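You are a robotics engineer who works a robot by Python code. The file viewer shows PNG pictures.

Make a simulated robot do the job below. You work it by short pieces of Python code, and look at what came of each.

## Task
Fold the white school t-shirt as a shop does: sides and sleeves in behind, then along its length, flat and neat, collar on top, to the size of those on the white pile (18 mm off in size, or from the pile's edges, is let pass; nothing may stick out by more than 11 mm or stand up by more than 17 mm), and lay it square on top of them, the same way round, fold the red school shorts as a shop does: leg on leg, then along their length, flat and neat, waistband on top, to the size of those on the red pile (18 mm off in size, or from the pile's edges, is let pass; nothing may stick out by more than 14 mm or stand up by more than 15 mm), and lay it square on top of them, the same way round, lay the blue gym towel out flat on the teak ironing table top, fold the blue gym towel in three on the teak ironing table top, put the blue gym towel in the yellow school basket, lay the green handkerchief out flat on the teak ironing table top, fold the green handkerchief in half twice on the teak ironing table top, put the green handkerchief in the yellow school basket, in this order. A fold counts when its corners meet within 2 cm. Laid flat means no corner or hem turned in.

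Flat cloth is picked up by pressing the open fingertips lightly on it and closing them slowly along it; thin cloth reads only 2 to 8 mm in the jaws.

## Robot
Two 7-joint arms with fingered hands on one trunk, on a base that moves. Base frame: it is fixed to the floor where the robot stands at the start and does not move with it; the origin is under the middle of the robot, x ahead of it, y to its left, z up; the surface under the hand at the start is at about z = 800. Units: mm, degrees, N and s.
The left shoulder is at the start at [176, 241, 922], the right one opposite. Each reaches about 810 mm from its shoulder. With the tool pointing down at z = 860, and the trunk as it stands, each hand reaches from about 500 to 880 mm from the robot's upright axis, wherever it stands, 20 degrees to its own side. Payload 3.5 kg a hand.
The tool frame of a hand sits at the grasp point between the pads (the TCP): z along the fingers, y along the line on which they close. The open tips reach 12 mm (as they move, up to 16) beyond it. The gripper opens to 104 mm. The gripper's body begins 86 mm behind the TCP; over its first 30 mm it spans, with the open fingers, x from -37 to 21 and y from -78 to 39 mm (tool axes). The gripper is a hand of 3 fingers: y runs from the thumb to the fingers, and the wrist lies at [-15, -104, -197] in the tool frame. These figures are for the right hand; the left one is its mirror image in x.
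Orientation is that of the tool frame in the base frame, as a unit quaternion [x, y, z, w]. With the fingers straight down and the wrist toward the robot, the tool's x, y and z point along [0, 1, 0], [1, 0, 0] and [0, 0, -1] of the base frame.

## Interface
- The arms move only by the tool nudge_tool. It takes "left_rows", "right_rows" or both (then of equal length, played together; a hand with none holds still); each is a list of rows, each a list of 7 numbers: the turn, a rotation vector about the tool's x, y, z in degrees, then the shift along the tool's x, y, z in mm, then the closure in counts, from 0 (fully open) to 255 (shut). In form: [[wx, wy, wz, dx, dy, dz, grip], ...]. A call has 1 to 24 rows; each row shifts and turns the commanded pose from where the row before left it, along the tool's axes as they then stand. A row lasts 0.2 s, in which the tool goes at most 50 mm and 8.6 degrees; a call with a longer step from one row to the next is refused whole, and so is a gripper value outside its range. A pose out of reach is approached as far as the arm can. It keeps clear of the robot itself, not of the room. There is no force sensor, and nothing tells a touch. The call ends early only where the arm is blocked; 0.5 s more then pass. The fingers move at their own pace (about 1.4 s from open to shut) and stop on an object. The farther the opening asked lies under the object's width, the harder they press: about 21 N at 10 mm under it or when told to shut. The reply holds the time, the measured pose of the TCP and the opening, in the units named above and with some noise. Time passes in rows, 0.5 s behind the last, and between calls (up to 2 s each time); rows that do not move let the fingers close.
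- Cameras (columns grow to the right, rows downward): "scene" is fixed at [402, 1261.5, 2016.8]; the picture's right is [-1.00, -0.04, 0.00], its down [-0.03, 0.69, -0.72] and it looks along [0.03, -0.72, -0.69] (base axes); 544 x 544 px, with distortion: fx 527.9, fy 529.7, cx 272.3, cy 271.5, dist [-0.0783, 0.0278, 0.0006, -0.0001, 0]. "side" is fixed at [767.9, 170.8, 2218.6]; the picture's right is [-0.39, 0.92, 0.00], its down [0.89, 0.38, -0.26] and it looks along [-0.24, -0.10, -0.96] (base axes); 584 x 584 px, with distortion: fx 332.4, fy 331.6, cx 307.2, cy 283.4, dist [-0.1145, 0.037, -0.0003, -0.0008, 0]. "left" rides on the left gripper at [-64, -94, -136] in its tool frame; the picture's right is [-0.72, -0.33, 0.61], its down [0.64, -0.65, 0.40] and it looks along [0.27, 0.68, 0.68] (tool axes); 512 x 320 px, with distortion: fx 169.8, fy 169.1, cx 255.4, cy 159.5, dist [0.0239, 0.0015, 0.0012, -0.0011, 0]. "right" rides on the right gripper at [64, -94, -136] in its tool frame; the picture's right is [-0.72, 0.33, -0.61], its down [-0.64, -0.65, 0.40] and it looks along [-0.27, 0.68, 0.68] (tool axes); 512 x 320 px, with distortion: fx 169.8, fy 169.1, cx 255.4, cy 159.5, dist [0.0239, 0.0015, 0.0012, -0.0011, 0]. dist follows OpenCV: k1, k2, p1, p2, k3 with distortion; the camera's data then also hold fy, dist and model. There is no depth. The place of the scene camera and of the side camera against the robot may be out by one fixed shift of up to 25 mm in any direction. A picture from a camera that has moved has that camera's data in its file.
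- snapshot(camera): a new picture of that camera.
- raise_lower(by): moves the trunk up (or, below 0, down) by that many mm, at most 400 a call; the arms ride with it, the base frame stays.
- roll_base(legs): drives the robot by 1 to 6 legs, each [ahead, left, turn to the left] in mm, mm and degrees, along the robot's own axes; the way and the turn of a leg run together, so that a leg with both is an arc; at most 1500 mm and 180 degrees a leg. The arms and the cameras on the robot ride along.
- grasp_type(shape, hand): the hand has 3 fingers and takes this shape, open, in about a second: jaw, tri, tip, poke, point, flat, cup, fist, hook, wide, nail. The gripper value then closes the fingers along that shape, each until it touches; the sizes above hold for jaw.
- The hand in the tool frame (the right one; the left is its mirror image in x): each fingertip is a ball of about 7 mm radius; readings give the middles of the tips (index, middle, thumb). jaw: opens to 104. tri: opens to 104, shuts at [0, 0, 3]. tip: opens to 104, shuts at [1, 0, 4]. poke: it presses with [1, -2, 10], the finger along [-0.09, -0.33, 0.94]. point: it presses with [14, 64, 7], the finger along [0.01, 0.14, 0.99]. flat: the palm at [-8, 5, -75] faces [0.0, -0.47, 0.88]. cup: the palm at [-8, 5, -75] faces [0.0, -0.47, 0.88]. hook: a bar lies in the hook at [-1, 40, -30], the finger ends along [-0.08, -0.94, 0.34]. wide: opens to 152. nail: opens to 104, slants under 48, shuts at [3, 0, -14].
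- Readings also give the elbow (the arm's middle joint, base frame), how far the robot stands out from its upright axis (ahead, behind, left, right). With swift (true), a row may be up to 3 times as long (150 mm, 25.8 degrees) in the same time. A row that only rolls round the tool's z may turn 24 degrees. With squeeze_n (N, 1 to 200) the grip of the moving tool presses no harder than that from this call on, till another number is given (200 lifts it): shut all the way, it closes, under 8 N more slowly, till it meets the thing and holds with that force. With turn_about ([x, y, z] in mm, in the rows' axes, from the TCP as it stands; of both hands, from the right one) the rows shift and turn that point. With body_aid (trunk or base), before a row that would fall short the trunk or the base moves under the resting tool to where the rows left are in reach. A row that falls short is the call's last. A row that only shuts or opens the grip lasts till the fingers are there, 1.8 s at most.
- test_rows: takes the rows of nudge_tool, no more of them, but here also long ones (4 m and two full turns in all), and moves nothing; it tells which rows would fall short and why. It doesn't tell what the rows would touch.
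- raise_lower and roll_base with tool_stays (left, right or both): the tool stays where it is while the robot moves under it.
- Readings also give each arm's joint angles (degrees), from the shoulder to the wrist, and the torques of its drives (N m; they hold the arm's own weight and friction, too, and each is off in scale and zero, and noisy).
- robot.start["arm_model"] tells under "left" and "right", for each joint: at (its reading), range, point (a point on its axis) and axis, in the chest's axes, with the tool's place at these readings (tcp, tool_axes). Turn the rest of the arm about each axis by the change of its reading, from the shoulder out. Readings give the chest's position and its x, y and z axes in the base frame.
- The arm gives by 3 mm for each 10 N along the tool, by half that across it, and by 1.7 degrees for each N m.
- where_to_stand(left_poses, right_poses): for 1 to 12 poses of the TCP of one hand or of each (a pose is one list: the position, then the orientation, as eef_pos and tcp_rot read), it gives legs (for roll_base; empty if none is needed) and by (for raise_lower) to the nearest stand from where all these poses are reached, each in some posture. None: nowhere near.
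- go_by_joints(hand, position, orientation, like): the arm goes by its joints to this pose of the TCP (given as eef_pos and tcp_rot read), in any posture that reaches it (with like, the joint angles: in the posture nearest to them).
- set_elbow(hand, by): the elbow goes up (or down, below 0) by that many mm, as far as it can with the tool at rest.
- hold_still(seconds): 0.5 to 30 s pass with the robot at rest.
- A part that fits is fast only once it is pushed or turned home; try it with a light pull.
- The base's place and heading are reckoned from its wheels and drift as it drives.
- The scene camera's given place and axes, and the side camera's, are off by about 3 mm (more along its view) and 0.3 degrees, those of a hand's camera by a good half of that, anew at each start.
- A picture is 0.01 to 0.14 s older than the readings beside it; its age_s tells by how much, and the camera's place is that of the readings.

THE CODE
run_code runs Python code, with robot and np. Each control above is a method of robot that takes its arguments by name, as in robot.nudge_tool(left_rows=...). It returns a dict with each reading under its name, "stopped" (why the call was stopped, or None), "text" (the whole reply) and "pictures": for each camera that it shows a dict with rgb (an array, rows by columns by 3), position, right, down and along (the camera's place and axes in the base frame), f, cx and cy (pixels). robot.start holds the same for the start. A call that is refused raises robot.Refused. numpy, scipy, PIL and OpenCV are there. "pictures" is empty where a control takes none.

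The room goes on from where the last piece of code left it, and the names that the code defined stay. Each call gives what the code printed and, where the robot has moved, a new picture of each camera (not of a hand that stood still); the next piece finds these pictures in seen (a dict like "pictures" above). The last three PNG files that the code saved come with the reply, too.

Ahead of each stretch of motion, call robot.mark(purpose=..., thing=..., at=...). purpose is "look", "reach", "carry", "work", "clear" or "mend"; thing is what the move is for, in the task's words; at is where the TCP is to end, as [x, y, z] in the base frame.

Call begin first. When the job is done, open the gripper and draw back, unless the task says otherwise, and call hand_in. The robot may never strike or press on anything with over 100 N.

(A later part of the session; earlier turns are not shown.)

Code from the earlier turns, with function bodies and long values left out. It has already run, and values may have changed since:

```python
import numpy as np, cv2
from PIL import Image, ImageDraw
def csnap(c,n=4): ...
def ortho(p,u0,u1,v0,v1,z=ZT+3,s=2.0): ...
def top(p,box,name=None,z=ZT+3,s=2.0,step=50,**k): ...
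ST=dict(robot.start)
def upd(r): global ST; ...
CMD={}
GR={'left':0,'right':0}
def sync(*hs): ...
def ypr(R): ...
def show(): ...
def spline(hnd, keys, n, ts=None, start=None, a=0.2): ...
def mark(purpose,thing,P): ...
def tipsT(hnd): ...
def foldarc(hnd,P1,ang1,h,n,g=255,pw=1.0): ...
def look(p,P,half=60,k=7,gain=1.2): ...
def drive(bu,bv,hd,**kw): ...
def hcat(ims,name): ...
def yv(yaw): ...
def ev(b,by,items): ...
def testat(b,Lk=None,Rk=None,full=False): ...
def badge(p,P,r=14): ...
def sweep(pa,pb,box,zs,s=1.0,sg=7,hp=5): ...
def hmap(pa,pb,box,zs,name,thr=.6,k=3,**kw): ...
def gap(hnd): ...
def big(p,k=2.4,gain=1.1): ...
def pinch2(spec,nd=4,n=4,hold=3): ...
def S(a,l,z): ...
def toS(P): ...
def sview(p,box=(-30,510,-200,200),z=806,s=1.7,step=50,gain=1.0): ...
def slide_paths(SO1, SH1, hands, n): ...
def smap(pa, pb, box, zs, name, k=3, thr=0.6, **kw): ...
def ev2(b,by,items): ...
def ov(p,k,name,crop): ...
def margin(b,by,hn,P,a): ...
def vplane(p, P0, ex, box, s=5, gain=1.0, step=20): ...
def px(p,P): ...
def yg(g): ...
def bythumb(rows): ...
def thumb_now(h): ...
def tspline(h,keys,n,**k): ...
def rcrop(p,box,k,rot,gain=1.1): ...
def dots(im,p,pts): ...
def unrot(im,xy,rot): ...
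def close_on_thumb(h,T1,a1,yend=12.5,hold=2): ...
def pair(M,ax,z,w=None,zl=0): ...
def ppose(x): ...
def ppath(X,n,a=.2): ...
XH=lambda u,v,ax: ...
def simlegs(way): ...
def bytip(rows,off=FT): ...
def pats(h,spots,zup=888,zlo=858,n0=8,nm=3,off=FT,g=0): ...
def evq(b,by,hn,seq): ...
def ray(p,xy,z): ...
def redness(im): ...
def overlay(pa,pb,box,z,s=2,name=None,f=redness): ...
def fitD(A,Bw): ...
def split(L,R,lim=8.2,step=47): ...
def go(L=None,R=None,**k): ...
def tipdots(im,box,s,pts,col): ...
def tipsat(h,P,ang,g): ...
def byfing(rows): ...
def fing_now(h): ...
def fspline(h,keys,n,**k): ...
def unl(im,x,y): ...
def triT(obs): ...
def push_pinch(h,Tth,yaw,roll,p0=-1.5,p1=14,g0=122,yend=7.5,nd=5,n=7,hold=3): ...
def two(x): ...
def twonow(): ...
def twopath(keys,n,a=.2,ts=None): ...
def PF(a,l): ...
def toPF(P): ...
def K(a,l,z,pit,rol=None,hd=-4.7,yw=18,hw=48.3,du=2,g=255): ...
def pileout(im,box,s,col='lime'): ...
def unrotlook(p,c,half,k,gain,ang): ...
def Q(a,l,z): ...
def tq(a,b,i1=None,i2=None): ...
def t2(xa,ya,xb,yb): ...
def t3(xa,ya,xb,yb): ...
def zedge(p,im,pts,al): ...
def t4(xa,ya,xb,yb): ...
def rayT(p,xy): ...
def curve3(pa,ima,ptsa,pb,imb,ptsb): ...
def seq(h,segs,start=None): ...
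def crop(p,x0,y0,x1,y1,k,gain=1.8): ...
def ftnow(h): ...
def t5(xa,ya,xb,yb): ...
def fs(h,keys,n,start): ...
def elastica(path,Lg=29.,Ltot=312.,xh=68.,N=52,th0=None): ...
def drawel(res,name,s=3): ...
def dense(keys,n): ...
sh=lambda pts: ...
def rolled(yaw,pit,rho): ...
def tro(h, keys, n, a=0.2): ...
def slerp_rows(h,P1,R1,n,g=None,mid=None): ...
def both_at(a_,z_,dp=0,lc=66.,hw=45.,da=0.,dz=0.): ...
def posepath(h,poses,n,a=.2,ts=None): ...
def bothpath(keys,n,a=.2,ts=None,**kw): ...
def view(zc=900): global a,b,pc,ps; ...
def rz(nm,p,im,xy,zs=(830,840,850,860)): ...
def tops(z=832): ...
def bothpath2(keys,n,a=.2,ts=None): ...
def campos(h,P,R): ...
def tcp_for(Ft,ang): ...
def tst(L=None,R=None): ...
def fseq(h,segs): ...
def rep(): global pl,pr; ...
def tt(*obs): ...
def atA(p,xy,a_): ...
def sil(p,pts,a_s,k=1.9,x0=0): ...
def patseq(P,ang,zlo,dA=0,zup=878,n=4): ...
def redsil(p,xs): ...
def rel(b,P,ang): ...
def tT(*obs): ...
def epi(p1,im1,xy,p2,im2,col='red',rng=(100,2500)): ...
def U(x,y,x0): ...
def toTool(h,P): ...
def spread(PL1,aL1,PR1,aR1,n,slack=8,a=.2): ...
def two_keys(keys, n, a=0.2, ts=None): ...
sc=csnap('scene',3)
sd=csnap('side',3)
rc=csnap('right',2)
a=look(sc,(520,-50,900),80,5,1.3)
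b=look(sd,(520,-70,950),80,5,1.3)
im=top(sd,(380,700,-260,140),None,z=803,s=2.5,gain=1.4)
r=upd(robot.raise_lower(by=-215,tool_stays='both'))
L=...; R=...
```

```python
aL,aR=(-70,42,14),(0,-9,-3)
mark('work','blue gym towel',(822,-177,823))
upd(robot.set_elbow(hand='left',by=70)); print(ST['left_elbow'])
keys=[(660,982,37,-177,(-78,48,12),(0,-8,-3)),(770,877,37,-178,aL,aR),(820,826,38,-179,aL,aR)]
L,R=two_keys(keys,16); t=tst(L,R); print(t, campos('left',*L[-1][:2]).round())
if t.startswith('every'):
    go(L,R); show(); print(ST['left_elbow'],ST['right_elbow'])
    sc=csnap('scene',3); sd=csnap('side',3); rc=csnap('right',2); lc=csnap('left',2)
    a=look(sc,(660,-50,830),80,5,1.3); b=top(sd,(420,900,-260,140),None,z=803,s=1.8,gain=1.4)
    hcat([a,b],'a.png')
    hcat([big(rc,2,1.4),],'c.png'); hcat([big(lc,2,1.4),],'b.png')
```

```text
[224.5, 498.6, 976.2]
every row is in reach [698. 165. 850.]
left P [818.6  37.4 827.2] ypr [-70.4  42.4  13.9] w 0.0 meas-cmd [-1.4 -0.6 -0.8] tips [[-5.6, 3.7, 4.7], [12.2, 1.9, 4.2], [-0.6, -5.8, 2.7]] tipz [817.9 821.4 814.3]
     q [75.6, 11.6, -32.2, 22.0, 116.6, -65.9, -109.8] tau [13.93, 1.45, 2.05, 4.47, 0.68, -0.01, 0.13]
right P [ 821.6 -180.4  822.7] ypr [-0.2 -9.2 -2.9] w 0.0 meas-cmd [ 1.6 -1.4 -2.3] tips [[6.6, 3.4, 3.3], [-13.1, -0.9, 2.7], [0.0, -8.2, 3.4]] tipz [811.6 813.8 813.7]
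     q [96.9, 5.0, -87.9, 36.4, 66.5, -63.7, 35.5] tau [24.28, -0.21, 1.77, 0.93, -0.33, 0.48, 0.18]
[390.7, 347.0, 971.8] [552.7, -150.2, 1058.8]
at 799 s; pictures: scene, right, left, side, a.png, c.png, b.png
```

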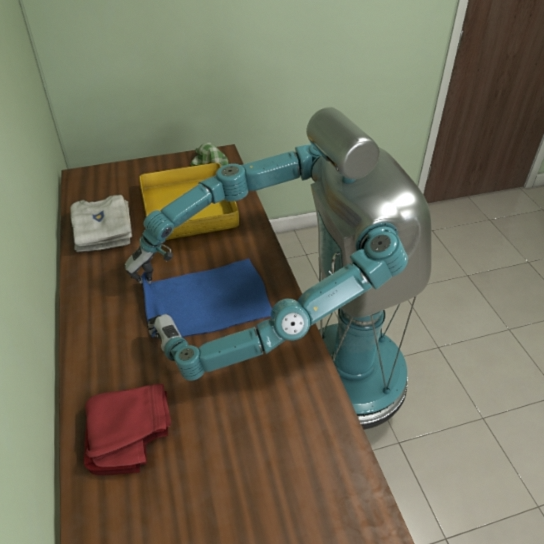

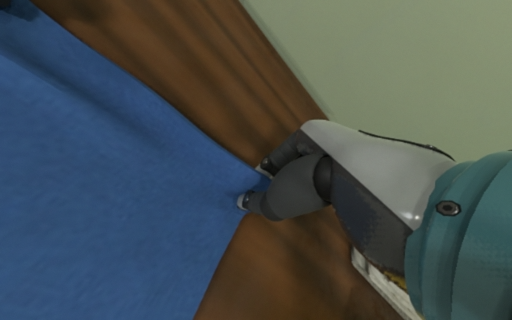

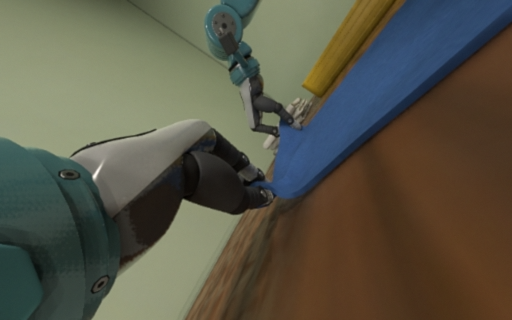

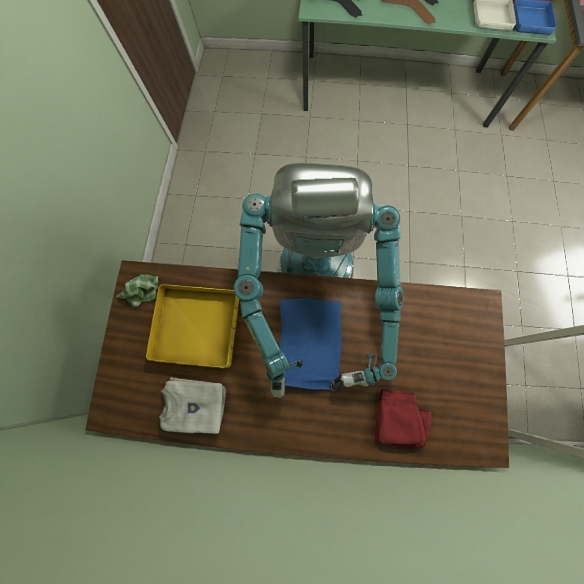

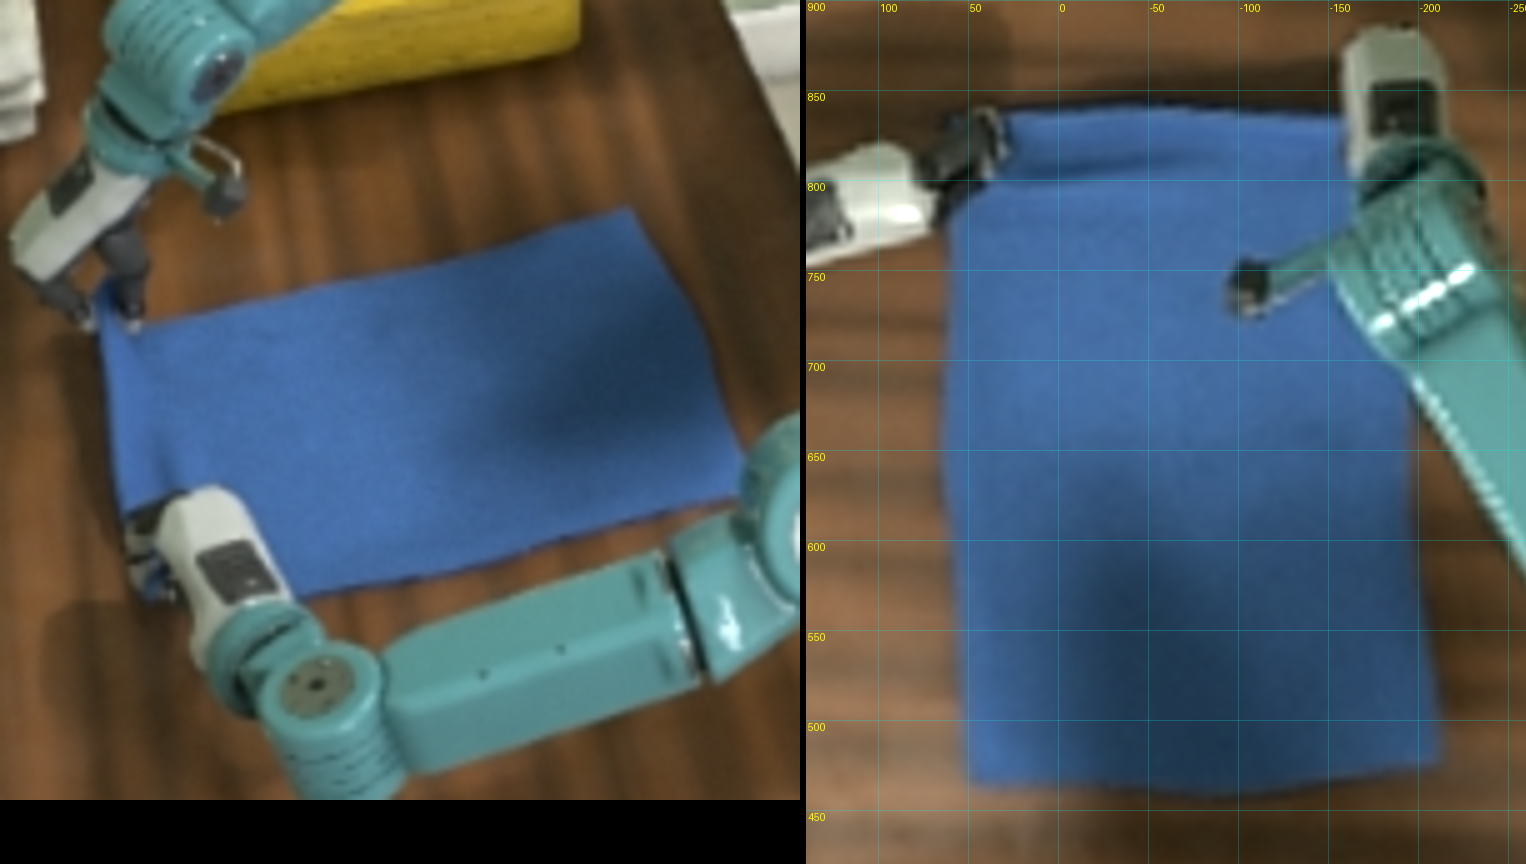

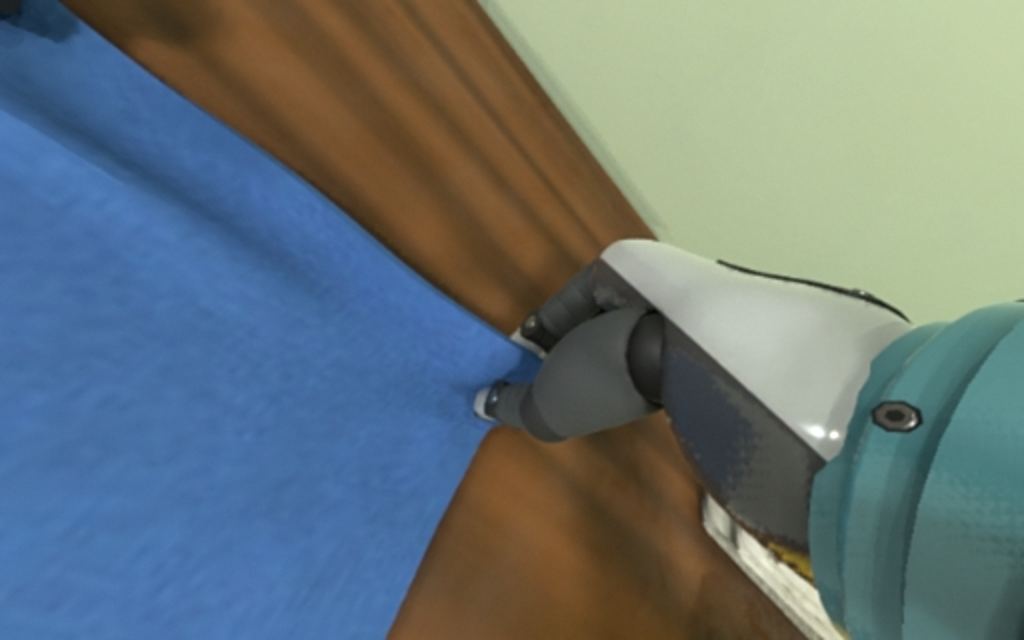

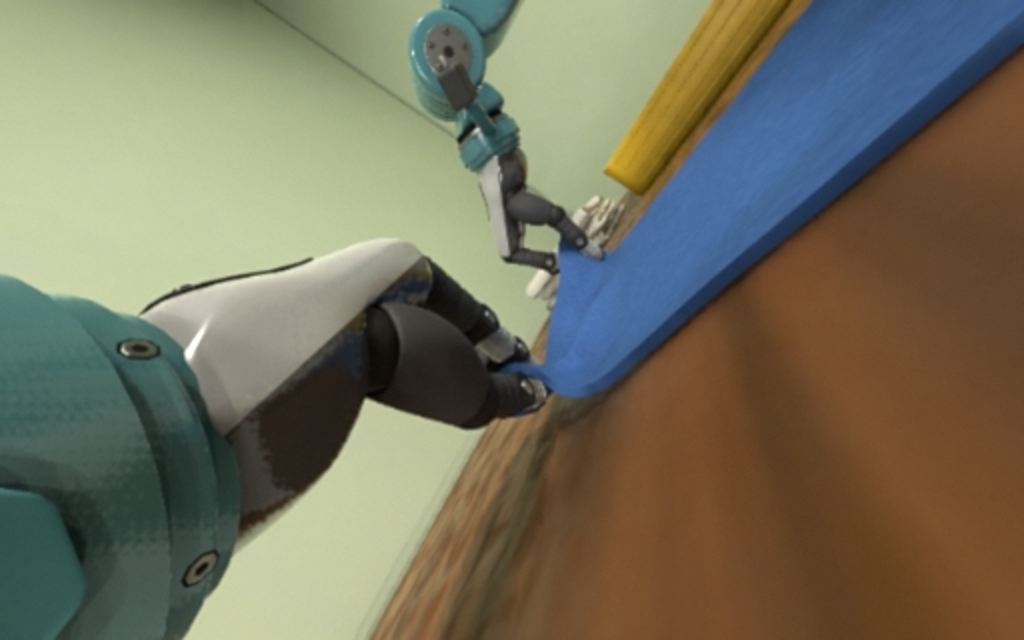

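```python
for by in (165,230):
  for u,z,p in((490,880,0),(490,811,0),(490,811,-10),(580,880,0),(690,825,0)):
    ev2((94,-65,0),by,[('left',(u,25,z),(0,p,0)),('right',(u,-185,z),(0,p,0))]); print('    ^',u,z,p)
```

```text
(94, -65, 0) 165  | l e10 q[118, 28, -105, 142, 60, -92, 116] | r e21 q[86, 34, -74, 142, 51, -113, 94]
    ^ 490 880 0
(94, -65, 0) 165  | l e1 q[78, 32, -88, 142, 30, -109, 98] | r e12 q[16, -7, -28, 142, -23, -113, 11]
    ^ 490 811 0
(94, -65, 0) 165  | l e0 q[85, 33, -88, 137, 46, -101, 98] | r e0 q[85, 40, -87, 140, 46, -98, 95]
    ^ 490 811 -10
(94, -65, 0) 165  | l e0 q[95, 34, -84, 128, 48, -97, 89] | r e0 q[95, 40, -83, 131, 48, -94, 87]
    ^ 580 880 0
(94, -65, 0) 165  | l e0 q[92, 29, -87, 101, 43, -78, 76] | r e0 q[92, 34, -87, 103, 44, -77, 74]
    ^ 690 825 0
(94, -65, 0) 230  | l e0 q[78, 33, -89, 137, 33, -102, 97] | r e0 q[78, 40, -88, 140, 33, -99, 94]
    ^ 490 880 0
(94, -65, 0) 230  | l e0 q[66, 34, -91, 131, 19, -97, 93] | r e0 q[65, 41, -90, 134, 19, -93, 91]
    ^ 490 811 0
(94, -65, 0) 230  | l e0 q[74, 34, -92, 126, 36, -91, 93] | r e0 q[73, 40, -92, 129, 36, -88, 91]
    ^ 490 811 -10
(94, -65, 0) 230  | l e0 q[83, 33, -88, 120, 38, -88, 87] | r e0 q[83, 39, -88, 122, 38, -86, 84]
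    ^ 580 880 0
(94, -65, 0) 230  | l e0 q[81, 25, -90, 89, 38, -69, 74] | r e0 q[81, 30, -90, 91, 39, -67, 72]
    ^ 690 825 0
at 799 s; pictures: none, as the robot has not moved
```

```python
sync()
TL=thumb_now('left'); TR=thumb_now('right'); print(TL.round(1),TR.round(1))
def tseq(h,segs):
    return bythumb(seq(h,segs,start=(thumb_now(h),ypr(CMD[h][1]),GR[h])))
L=tseq('left',[([(TL+[1,3,-4],(-70,40,14),205)],3,0),([(TL+[3,28,-6],(-70,36,12),175),(TL+[0,55,10],(-66,30,10),167)],5,0)])
R=tseq('right',[([(TR+[0,0,-2],(0,-3,-3),200)],3,0),([(TR+[8,0,2],(0,4,-3),150),(TR+[12,-4,35],(0,4,-2),150)],5,0)])
def cont(h,rows,segs):
    P,R_,g=rows[-1]; return rows+seq(h,segs,start=(P,ypr(R_),g))
L=cont('left',L,[([((770,70,885),(-45,18,5),167),((660,35,905),(0,0,0),167)],11,.2)])
R=cont('right',R,[([((790,-186,890),(0,2,0),160),((660,-188,905),(0,0,0),167)],11,.2)])
t=tst(L,R); print(t); print([np.round(l[0]).tolist() for l in L[:9]]); print([np.round(min(t_[2] for t_ in tipsat('right',r[0],ypr(r[1]),r[2]))-7,1) for r in R[:9]])
if t.startswith('every'):
    mark('clear','blue gym towel',R[-1][0]); go(L,R); show(); print(ST['left_elbow'],ST['right_elbow'])
    sc=csnap('scene',3); sd=csnap('side',3); rc=csnap('right',2); lc=csnap('left',2)
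    a=look(sc,(660,-50,830),80,5,1.3); b=top(sd,(420,900,-260,140),None,z=803,s=1.8,gain=1.4)
    hcat([a,b],'a.png')
```

```text
[819.   41.6 819.8] [ 813.2 -180.4  821. ]
every row is in reach
[[819.0, 36.0, 828.0], [820.0, 34.0, 828.0], [821.0, 33.0, 829.0], [823.0, 43.0, 829.0], [825.0, 52.0, 830.0], [825.0, 61.0, 832.0], [825.0, 70.0, 837.0], [825.0, 77.0, 845.0], [821.0, 77.0, 849.0]]
[np.float64(809.2), np.float64(808.7), np.float64(808.8), np.float64(812.2), np.float64(814.5), np.float64(818.4), np.float64(830.8), np.float64(849.0), np.float64(851.8)]
left P [662.6  33.4 905.4] ypr [ 0.4 -0.1  0.3] w 36.3 meas-cmd [ 2.6 -1.6  0.4] tips [[-6.0, 25.1, 4.8], [10.4, 25.0, 3.8], [0.2, -26.3, 3.4]] tipz [893.5 894.6 895.1]
     q [83.8, 27.8, -64.1, 109.6, 41.9, -98.9, 66.5] tau [11.64, 0.78, 5.88, 1.7, -0.5, 0.23, 0.09]
right P [ 659.6 -187.2  903.3] ypr [-0.1  0.5 -0.2] w 37.3 meas-cmd [-0.4  0.8 -1.7] tips [[5.4, 25.3, 3.6], [-11.8, 24.7, 4.3], [-0.4, -25.0, 3.2]] tipz [892.9 892.2 892.9]
     q [106.0, 36.9, -91.1, 112.1, 55.5, -80.7, 78.1] tau [18.3, -1.17, 4.29, -0.03, -0.39, 0.06, 0.11]
[363.0, 417.3, 1009.0] [556.4, -314.4, 1101.8]
at 806 s; pictures: scene, right, left, side, a.png
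```

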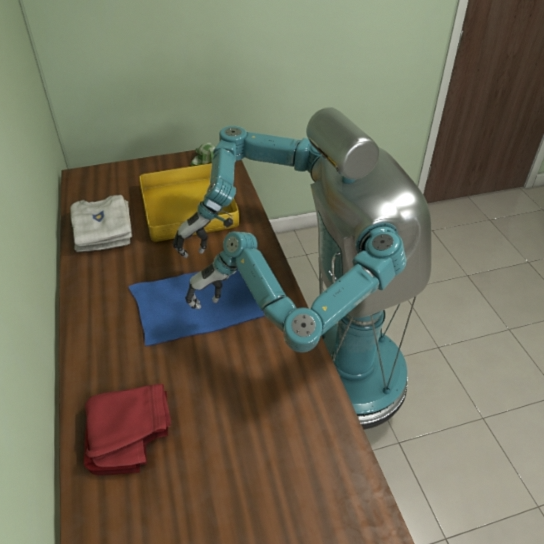

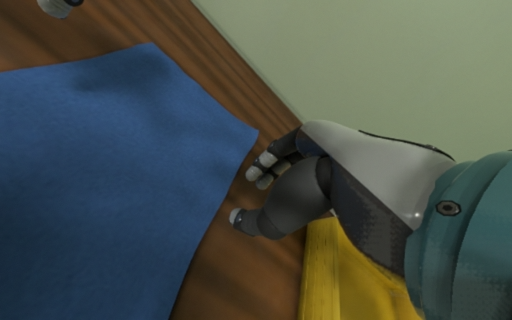

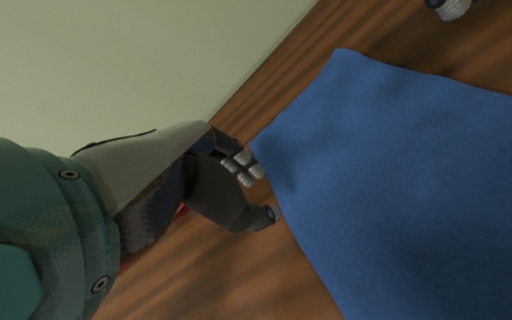

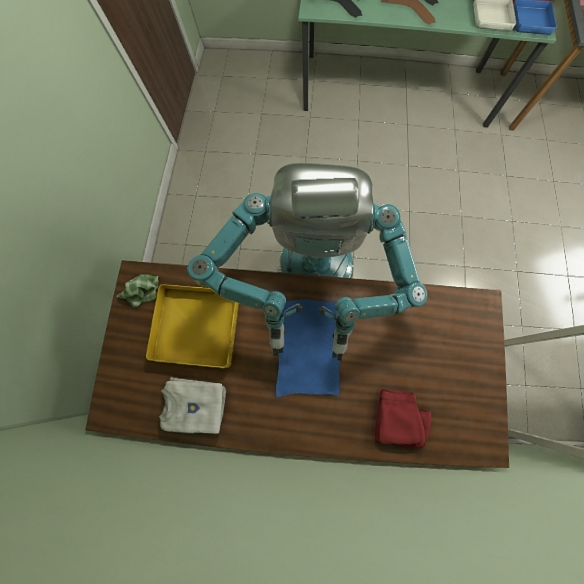

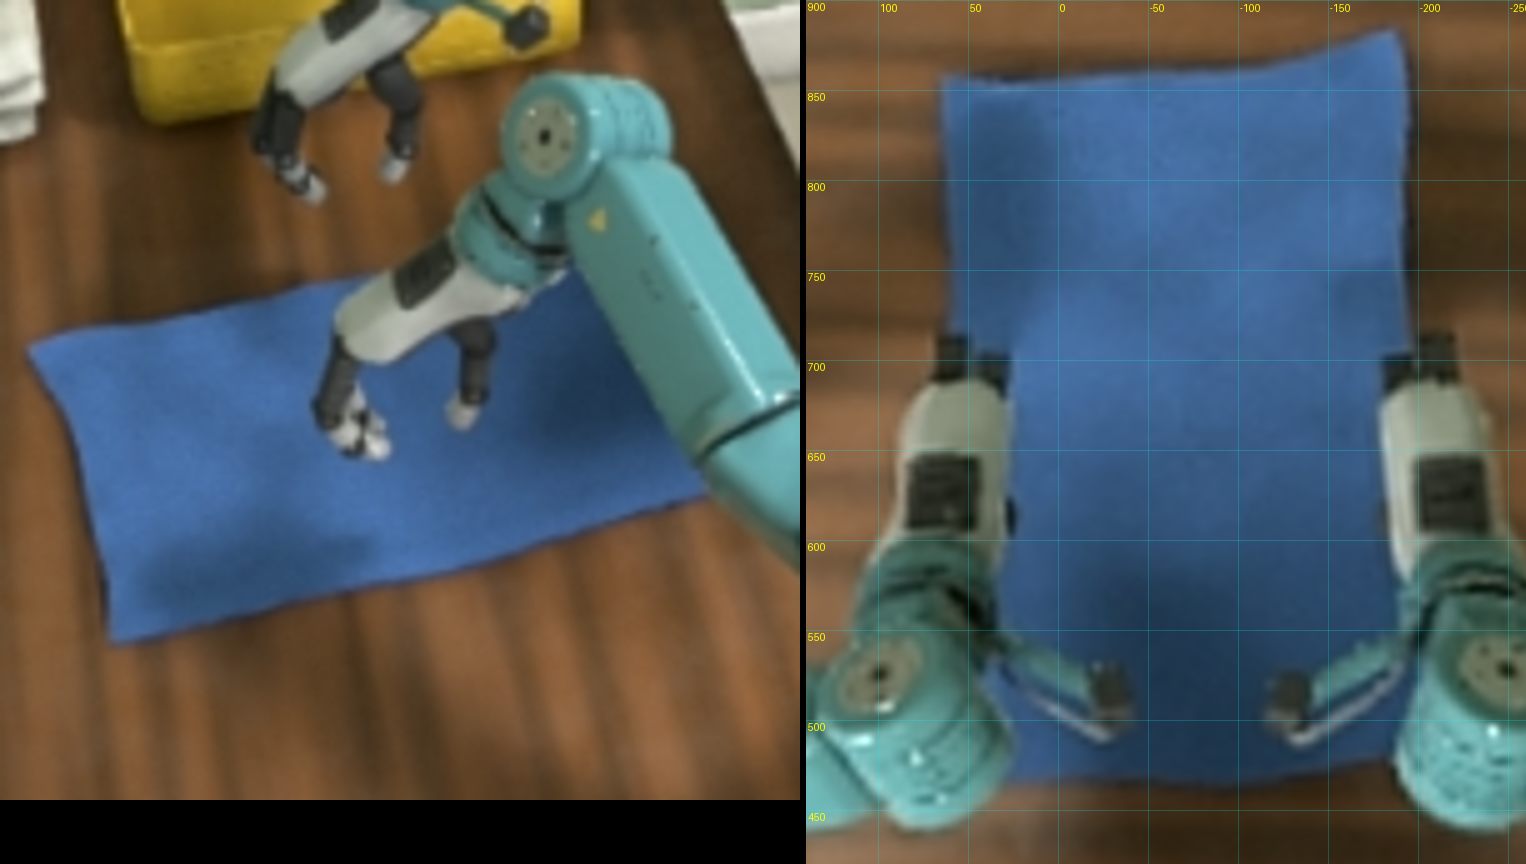

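```python
sd=csnap('side',8); sc=csnap('scene',8)
def bluemask(img):
    a=np.asarray(img,float); return (a[...,2]-a[...,0])/(a.sum(-1)+20)
def outline(p,box,z=804,s=2.0,fn=bluemask,th=.08):
    im=np.asarray(ortho(p,*box,z=z,s=s)); m=(fn(im)>th).astype(np.uint8); return m
box=(420,920,-270,130)
m=outline(sd,box); m2=outline(sc,box)
def edges(m,box,s=2.0,vs=(),us=()):
    for v in vs:
        c=m[:,int((box[3]-v)*s)]; i=np.nonzero(c)[0]
        if len(i): print(' v',v,'u',box[1]-(i.max()+1)/s,box[1]-i.min()/s)
    for u in us:
        c=m[int((box[1]-u)*s)]; i=np.nonzero(c)[0]
        if len(i): print(' u',u,'v',box[3]-(i.max()+1)/s,box[3]-i.min()/s)
print('side'); edges(m,box,vs=(55,30,0,-60,-120,-165,-185),us=(740,780,820,850))
print('scene'); edges(m2,box,vs=(55,30,0,-60,-120,-165,-185),us=(520,560,600,640,680,720,740,780,820,850))
hcat([top(sd,box,None,z=804,s=1.8,gain=1.4),top(sc,box,None,z=804,s=1.8,gain=1.4)],'a.png')
```

```text
side
 v 55 u 449.5 856.5
 v 30 u 466.5 856.0
 v 0 u 467.0 856.5
 v -60 u 466.5 860.5
 v -120 u 467.0 864.0
 v -165 u 476.5 877.0
 v -185 u 479.0 881.0
 u 740 v -194.5 58.5
 u 780 v -194.0 61.5
 u 820 v -195.0 63.0
 u 850 v -195.0 63.0
scene
 v 55 u 420.0 858.5
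 v 30 u 420.0 858.0
 v 0 u 420.0 858.0
 v -60 u 420.0 862.5
 v -120 u 420.0 866.5
 v -165 u 422.0 879.0
 v -185 u 424.5 883.5
 u 520 v -258.0 51.0
 u 560 v -262.0 54.0
 u 600 v -100.5 59.0
 u 640 v -127.0 65.0
 u 680 v -198.5 65.5
 u 720 v -197.0 63.5
 u 740 v -197.0 62.5
 u 780 v -197.0 66.5
 u 820 v -198.5 66.0
 u 850 v -200.5 66.5
at 806 s; pictures: a.png
```

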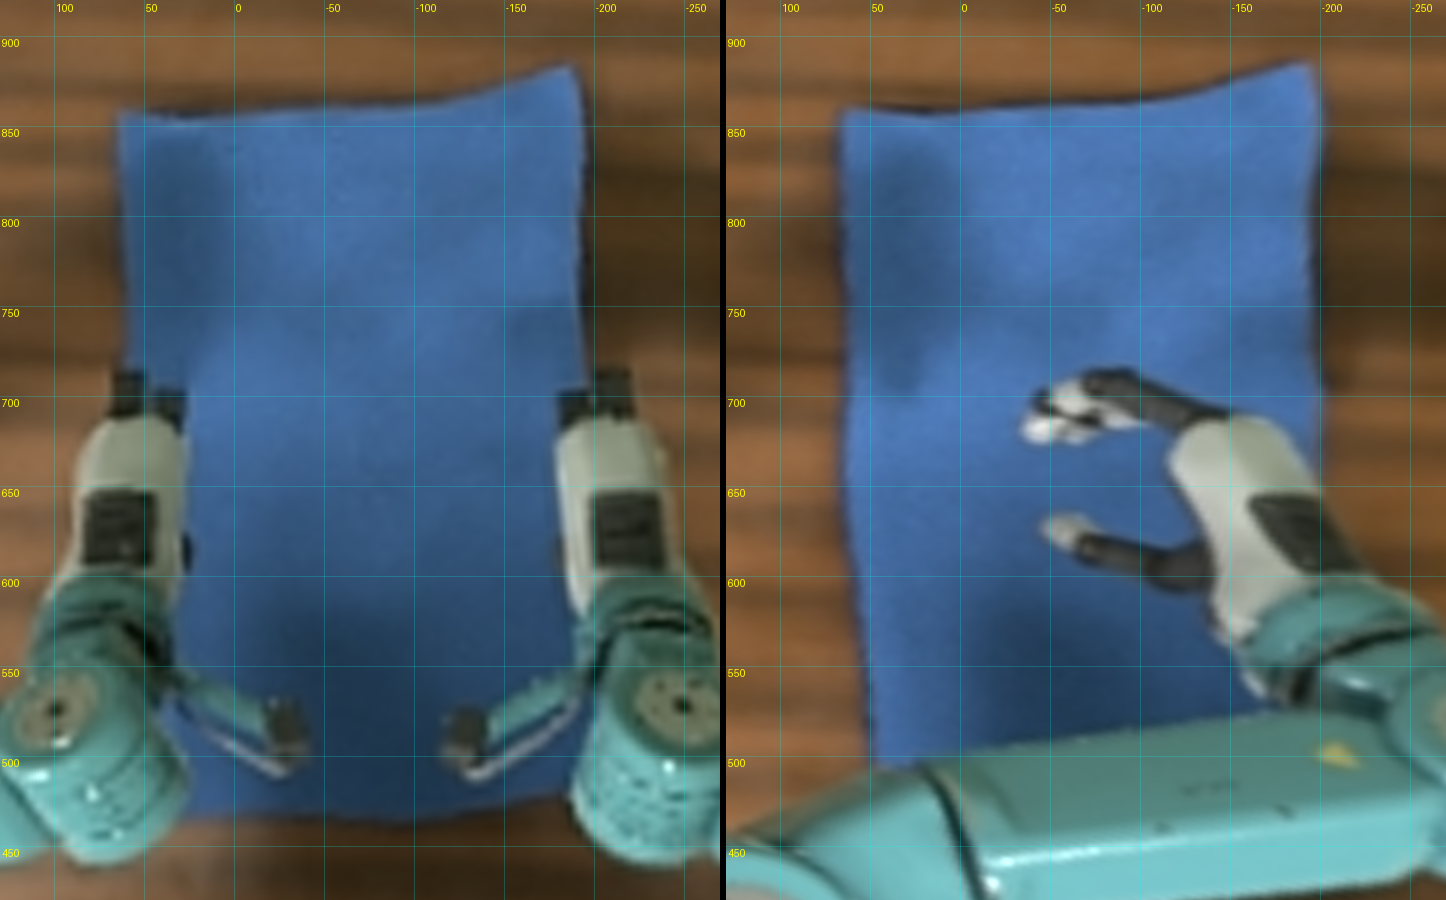

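```python
mark('reach','blue gym towel',(507,-190,830))
r=upd(robot.raise_lower(by=65,tool_stays='both')); sync()
L=spline('left',[((540,28,872),(0,-2,0),167),((496,26,830),(0,-2,0),167)],10)
R=spline('right',[((548,-189,872),(0,-2,0),167),((508,-190,830),(0,-2,0),167)],10)
t=tst(L,R); print(t)
if t.startswith('every'):
    go(L,R); show(); print(ST['left_elbow'],ST['right_elbow'])
    rc=csnap('right',3); lc=csnap('left',3)
    def tipmarks(im,box,s,hands=('left','right'),col='red'):
        d=ImageDraw.Draw(im)
        for h in hands:
            for t_ in tipsT(h):
                x=(box[3]-t_[1])*s; y=(box[1]-t_[0])*s; d.ellipse([x-7*s,y-7*s,x+7*s,y+7*s],outline=col)
        return im
    bl=(430,580,-40,90); br=(430,580,-250,-120)
    hcat([tipmarks(top(lc,bl,None,z=804,s=5,gain=2,step=10),bl,5),tipmarks(top(rc,br,None,z=804,s=5,gain=2,step=10),br,5)],'a.png')
```

```text
every row is in reach
left P [493.5  23.6 828. ] ypr [-0.2 -2.  -0.2] w 36.3 meas-cmd [-2.5 -2.4 -2. ] tips [[-6.0, 25.1, 4.8], [10.4, 25.0, 3.8], [0.2, -26.3, 3.4]] tipz [815.4 816.3 818.5]
     q [59.6, 33.1, -79.6, 131.7, 20.8, -100.7, 84.9] tau [8.06, 1.42, 4.95, 2.71, -0.62, 0.11, 0.03]
right P [ 506.7 -191.9  831.7] ypr [ 0.  -1.8  0.2] w 37.3 meas-cmd [-1.3 -1.9  1.7] tips [[5.4, 25.3, 3.6], [-11.8, 24.7, 4.3], [-0.4, -25.0, 3.2]] tipz [820.3 819.6 822.3]
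     q [86.1, 40.7, -105.3, 133.1, 30.5, -84.7, 100.5] tau [14.87, 0.41, 3.4, 2.24, -0.4, -0.01, 0.08]
[278.3, 417.4, 988.0] [517.2, -345.7, 1090.9]
at 810 s; pictures: scene, right, left, side, a.png
```

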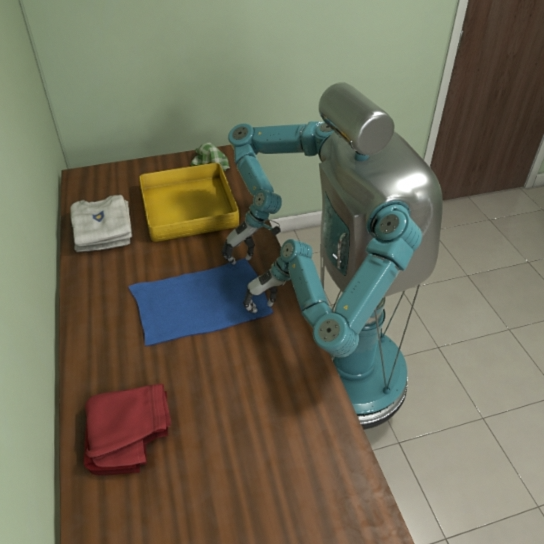

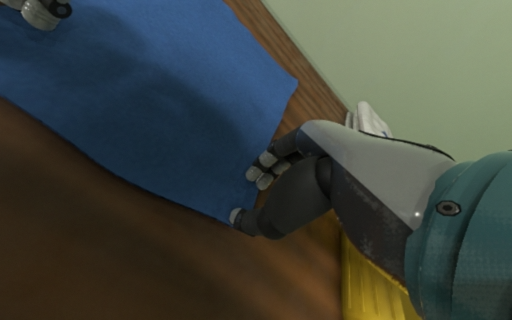

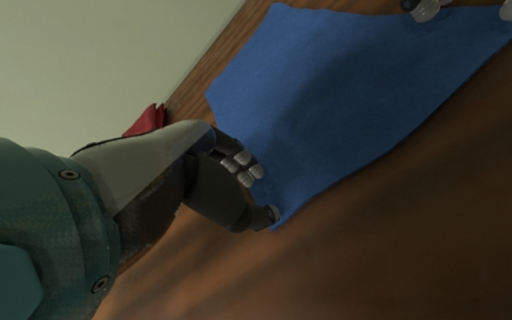

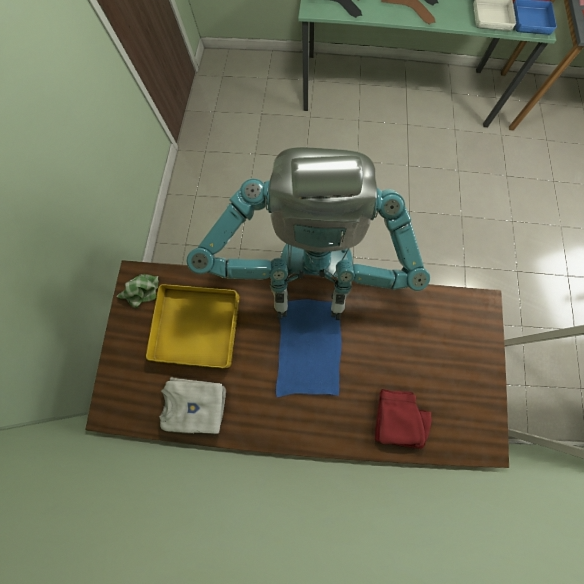

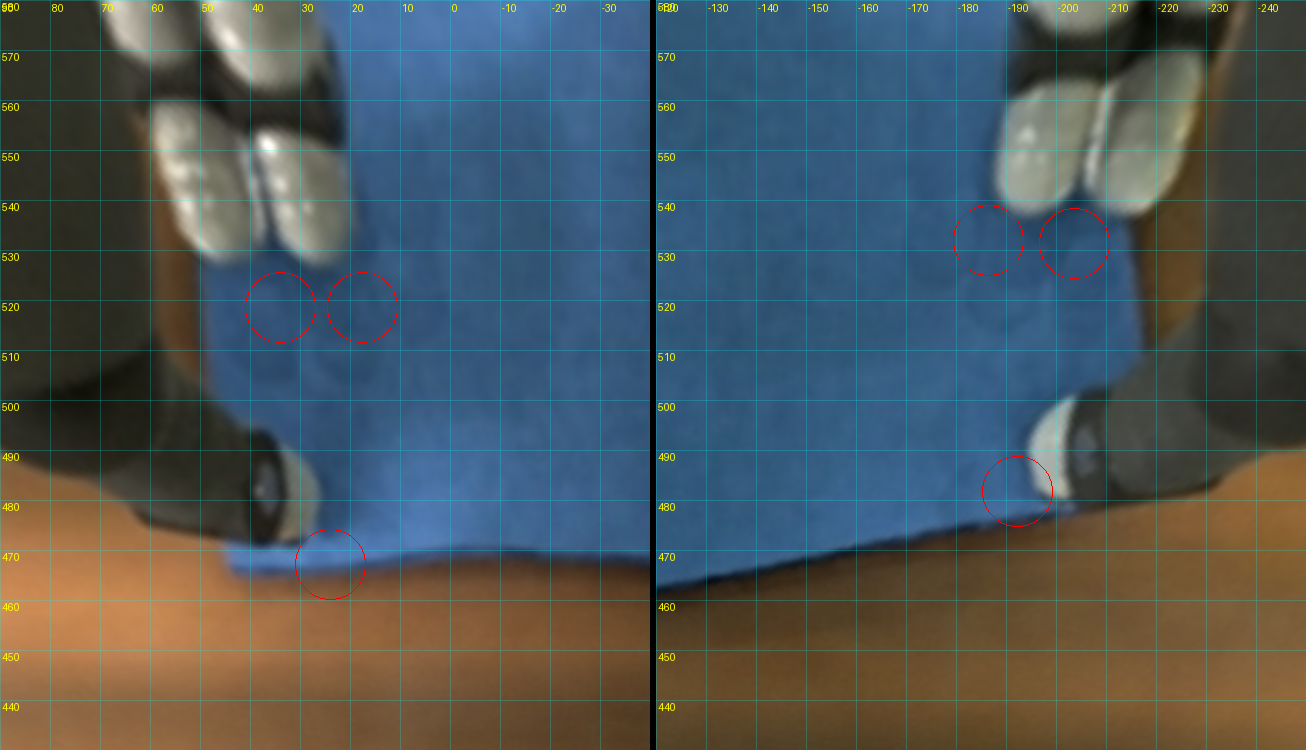

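```python
sync()
L,R=pinch2({'left':((497.8,24.5,810.3),(0,1.5,0),167,(17,0,0)),'right':((507.2,-193,810.3),(0,1.5,0),167,(17,0,0))},nd=3,n=5,hold=3)
mark('reach','blue gym towel',R[-1][0]); go(L,R); show()
rc=csnap('right',3); lc=csnap('left',3); sc=csnap('scene',3)
hcat([crop(lc,210,140,340,260,7,2.4),crop(rc,180,140,310,260,7,2.4)],'a.png')
look(sc,(510,-80,820),50,9,1.5).save('b.png')
```

```text
left P [517.1  26.5 813.5] ypr [0.3 1.7 0.1] w 8.1 meas-cmd [2.3 2.  3.2] tips [[-7.1, 9.9, 2.5], [10.6, 9.2, 2.2], [-3.2, -4.2, 0.0]] tipz [804.3 804.6 806.4]
     q [59.5, 33.6, -82.4, 127.9, 15.3, -95.9, 85.3] tau [6.95, 1.4, 3.54, 2.48, -0.09, 0.24, 0.05]
right P [ 524.9 -191.6  813.8] ypr [0.  1.3 0.1] w 10.9 meas-cmd [0.7 1.4 3.5] tips [[6.9, 10.4, 2.5], [-9.7, 10.3, 3.6], [2.0, -5.1, 0.8]] tipz [804.6 803.4 805.9]
     q [83.3, 39.9, -106.6, 129.1, 24.1, -82.6, 100.5] tau [10.81, -0.27, 1.7, 2.04, 0.02, 0.49, 0.18]
at 813 s; pictures: scene, right, left, side, a.png, b.png
```

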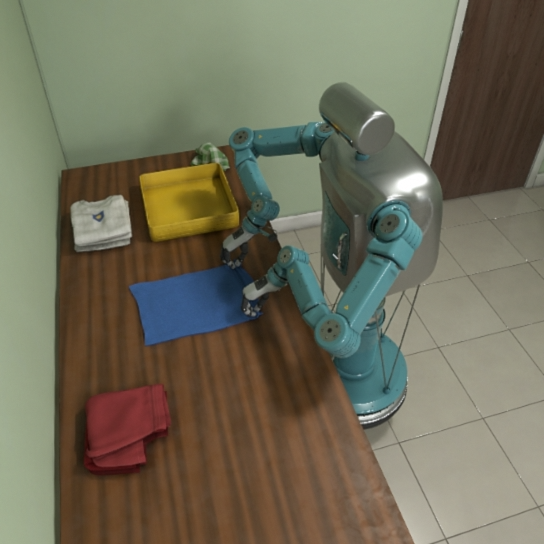

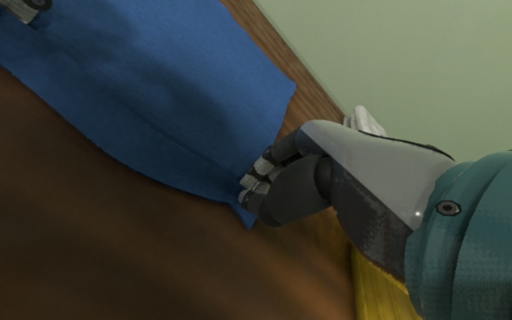

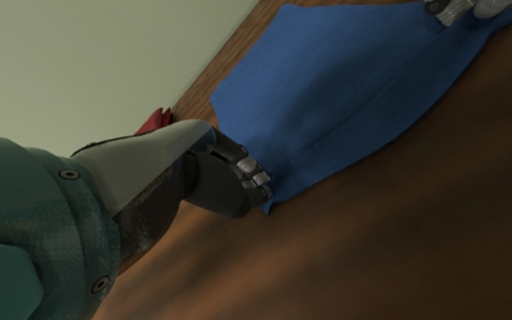

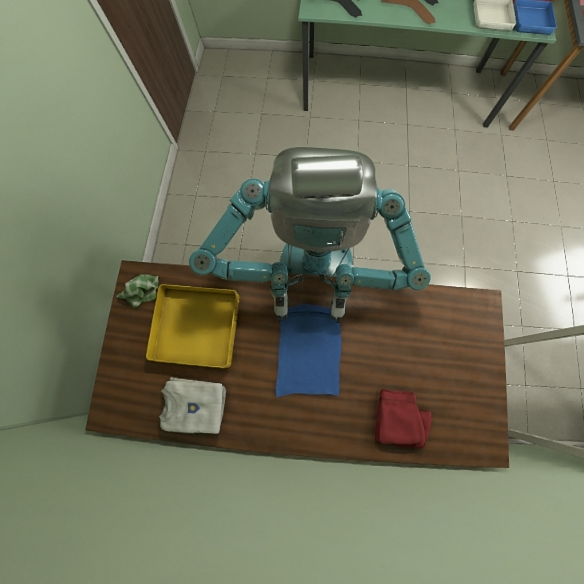

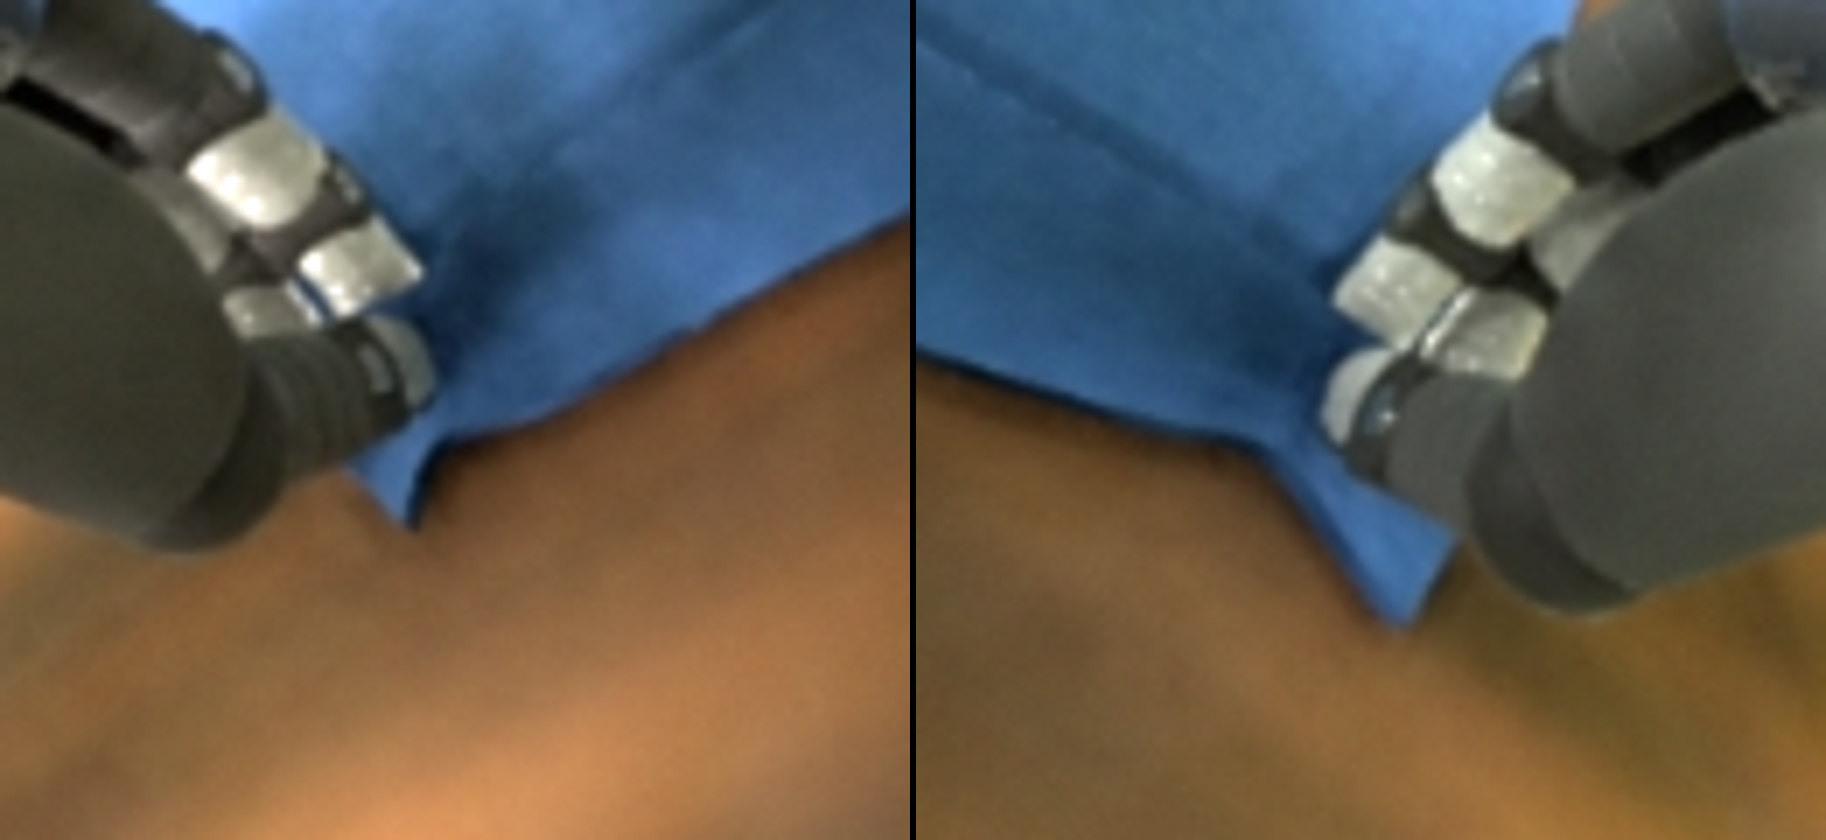

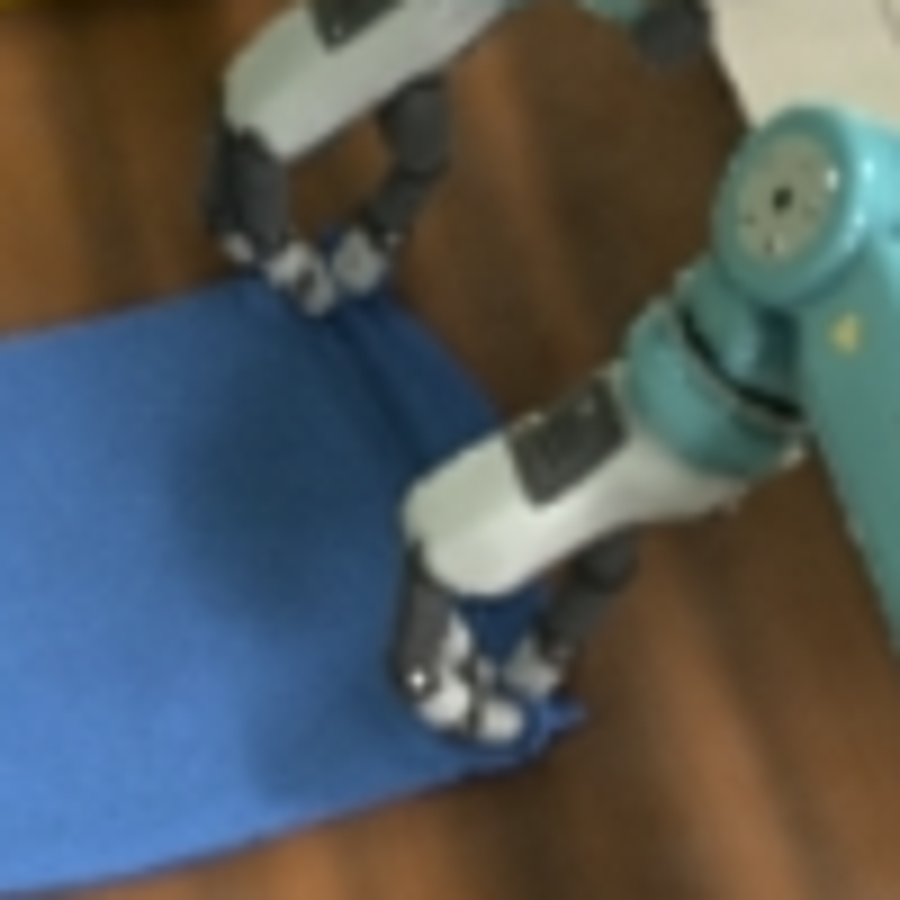

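```python
L=foldarc('left',(655,42,830),(0,-22,0),52,16,pw=.8); R=foldarc('right',(675,-172,830),(0,-22,0),52,16,pw=.8)
t=tst(L,R); print(t); print([np.round(l[0][[0,2]]).tolist() for l in L])
if t.startswith('every'):
    mark('work','blue gym towel',R[-1][0]); go(L,R); show()
    rc=csnap('right',3); lc=csnap('left',3); sc=csnap('scene',4); sd=csnap('side',4)
    box=(520,920,-270,130)
    hcat([look(sc,(640,-70,820),55,8,1.5),top(sd,box,None,z=808,s=2.2,gain=1.4)],'a.png')
    hcat([crop(lc,180,0,512,300,3,2.0),crop(rc,0,0,332,300,3,2.0)],'b.png')
```

```text
every row is in reach
[[515.0, 815.0], [516.0, 824.0], [521.0, 836.0], [529.0, 847.0], [540.0, 856.0], [554.0, 863.0], [569.0, 869.0], [585.0, 872.0], [601.0, 873.0], [616.0, 872.0], [630.0, 869.0], [641.0, 863.0], [649.0, 854.0], [654.0, 844.0], [655.0, 835.0], [655.0, 830.0]]
left P [655.8  45.6 831.6] ypr [  0.1 -22.    0.3] w 6.9 meas-cmd [0.8 3.6 1.6] tips [[-8.1, 9.9, 4.4], [10.8, 6.9, 1.6], [-3.2, -4.2, 0.0]] tipz [816.8 820.6 826.2]
     q [73.0, 21.5, -67.9, 79.1, 51.6, -86.7, 51.4] tau [12.17, -0.03, 5.5, 1.87, -0.27, 0.28, 0.05]
right P [ 676.2 -170.1  830.6] ypr [  0.1 -22.3  -0.1] w 8.5 meas-cmd [1.2 1.9 0.6] tips [[5.8, 10.2, 3.6], [-10.5, 10.2, 2.4], [0.7, -6.1, 0.5]] tipz [816.4 817.5 825.5]
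     q [89.6, 19.7, -94.4, 70.1, 71.7, -70.5, 54.1] tau [20.16, -0.67, 3.12, 1.0, -0.28, 0.19, 0.16]
(picture shrunk)
at 817 s; pictures: scene, right, left, side, a.png, b.png
```

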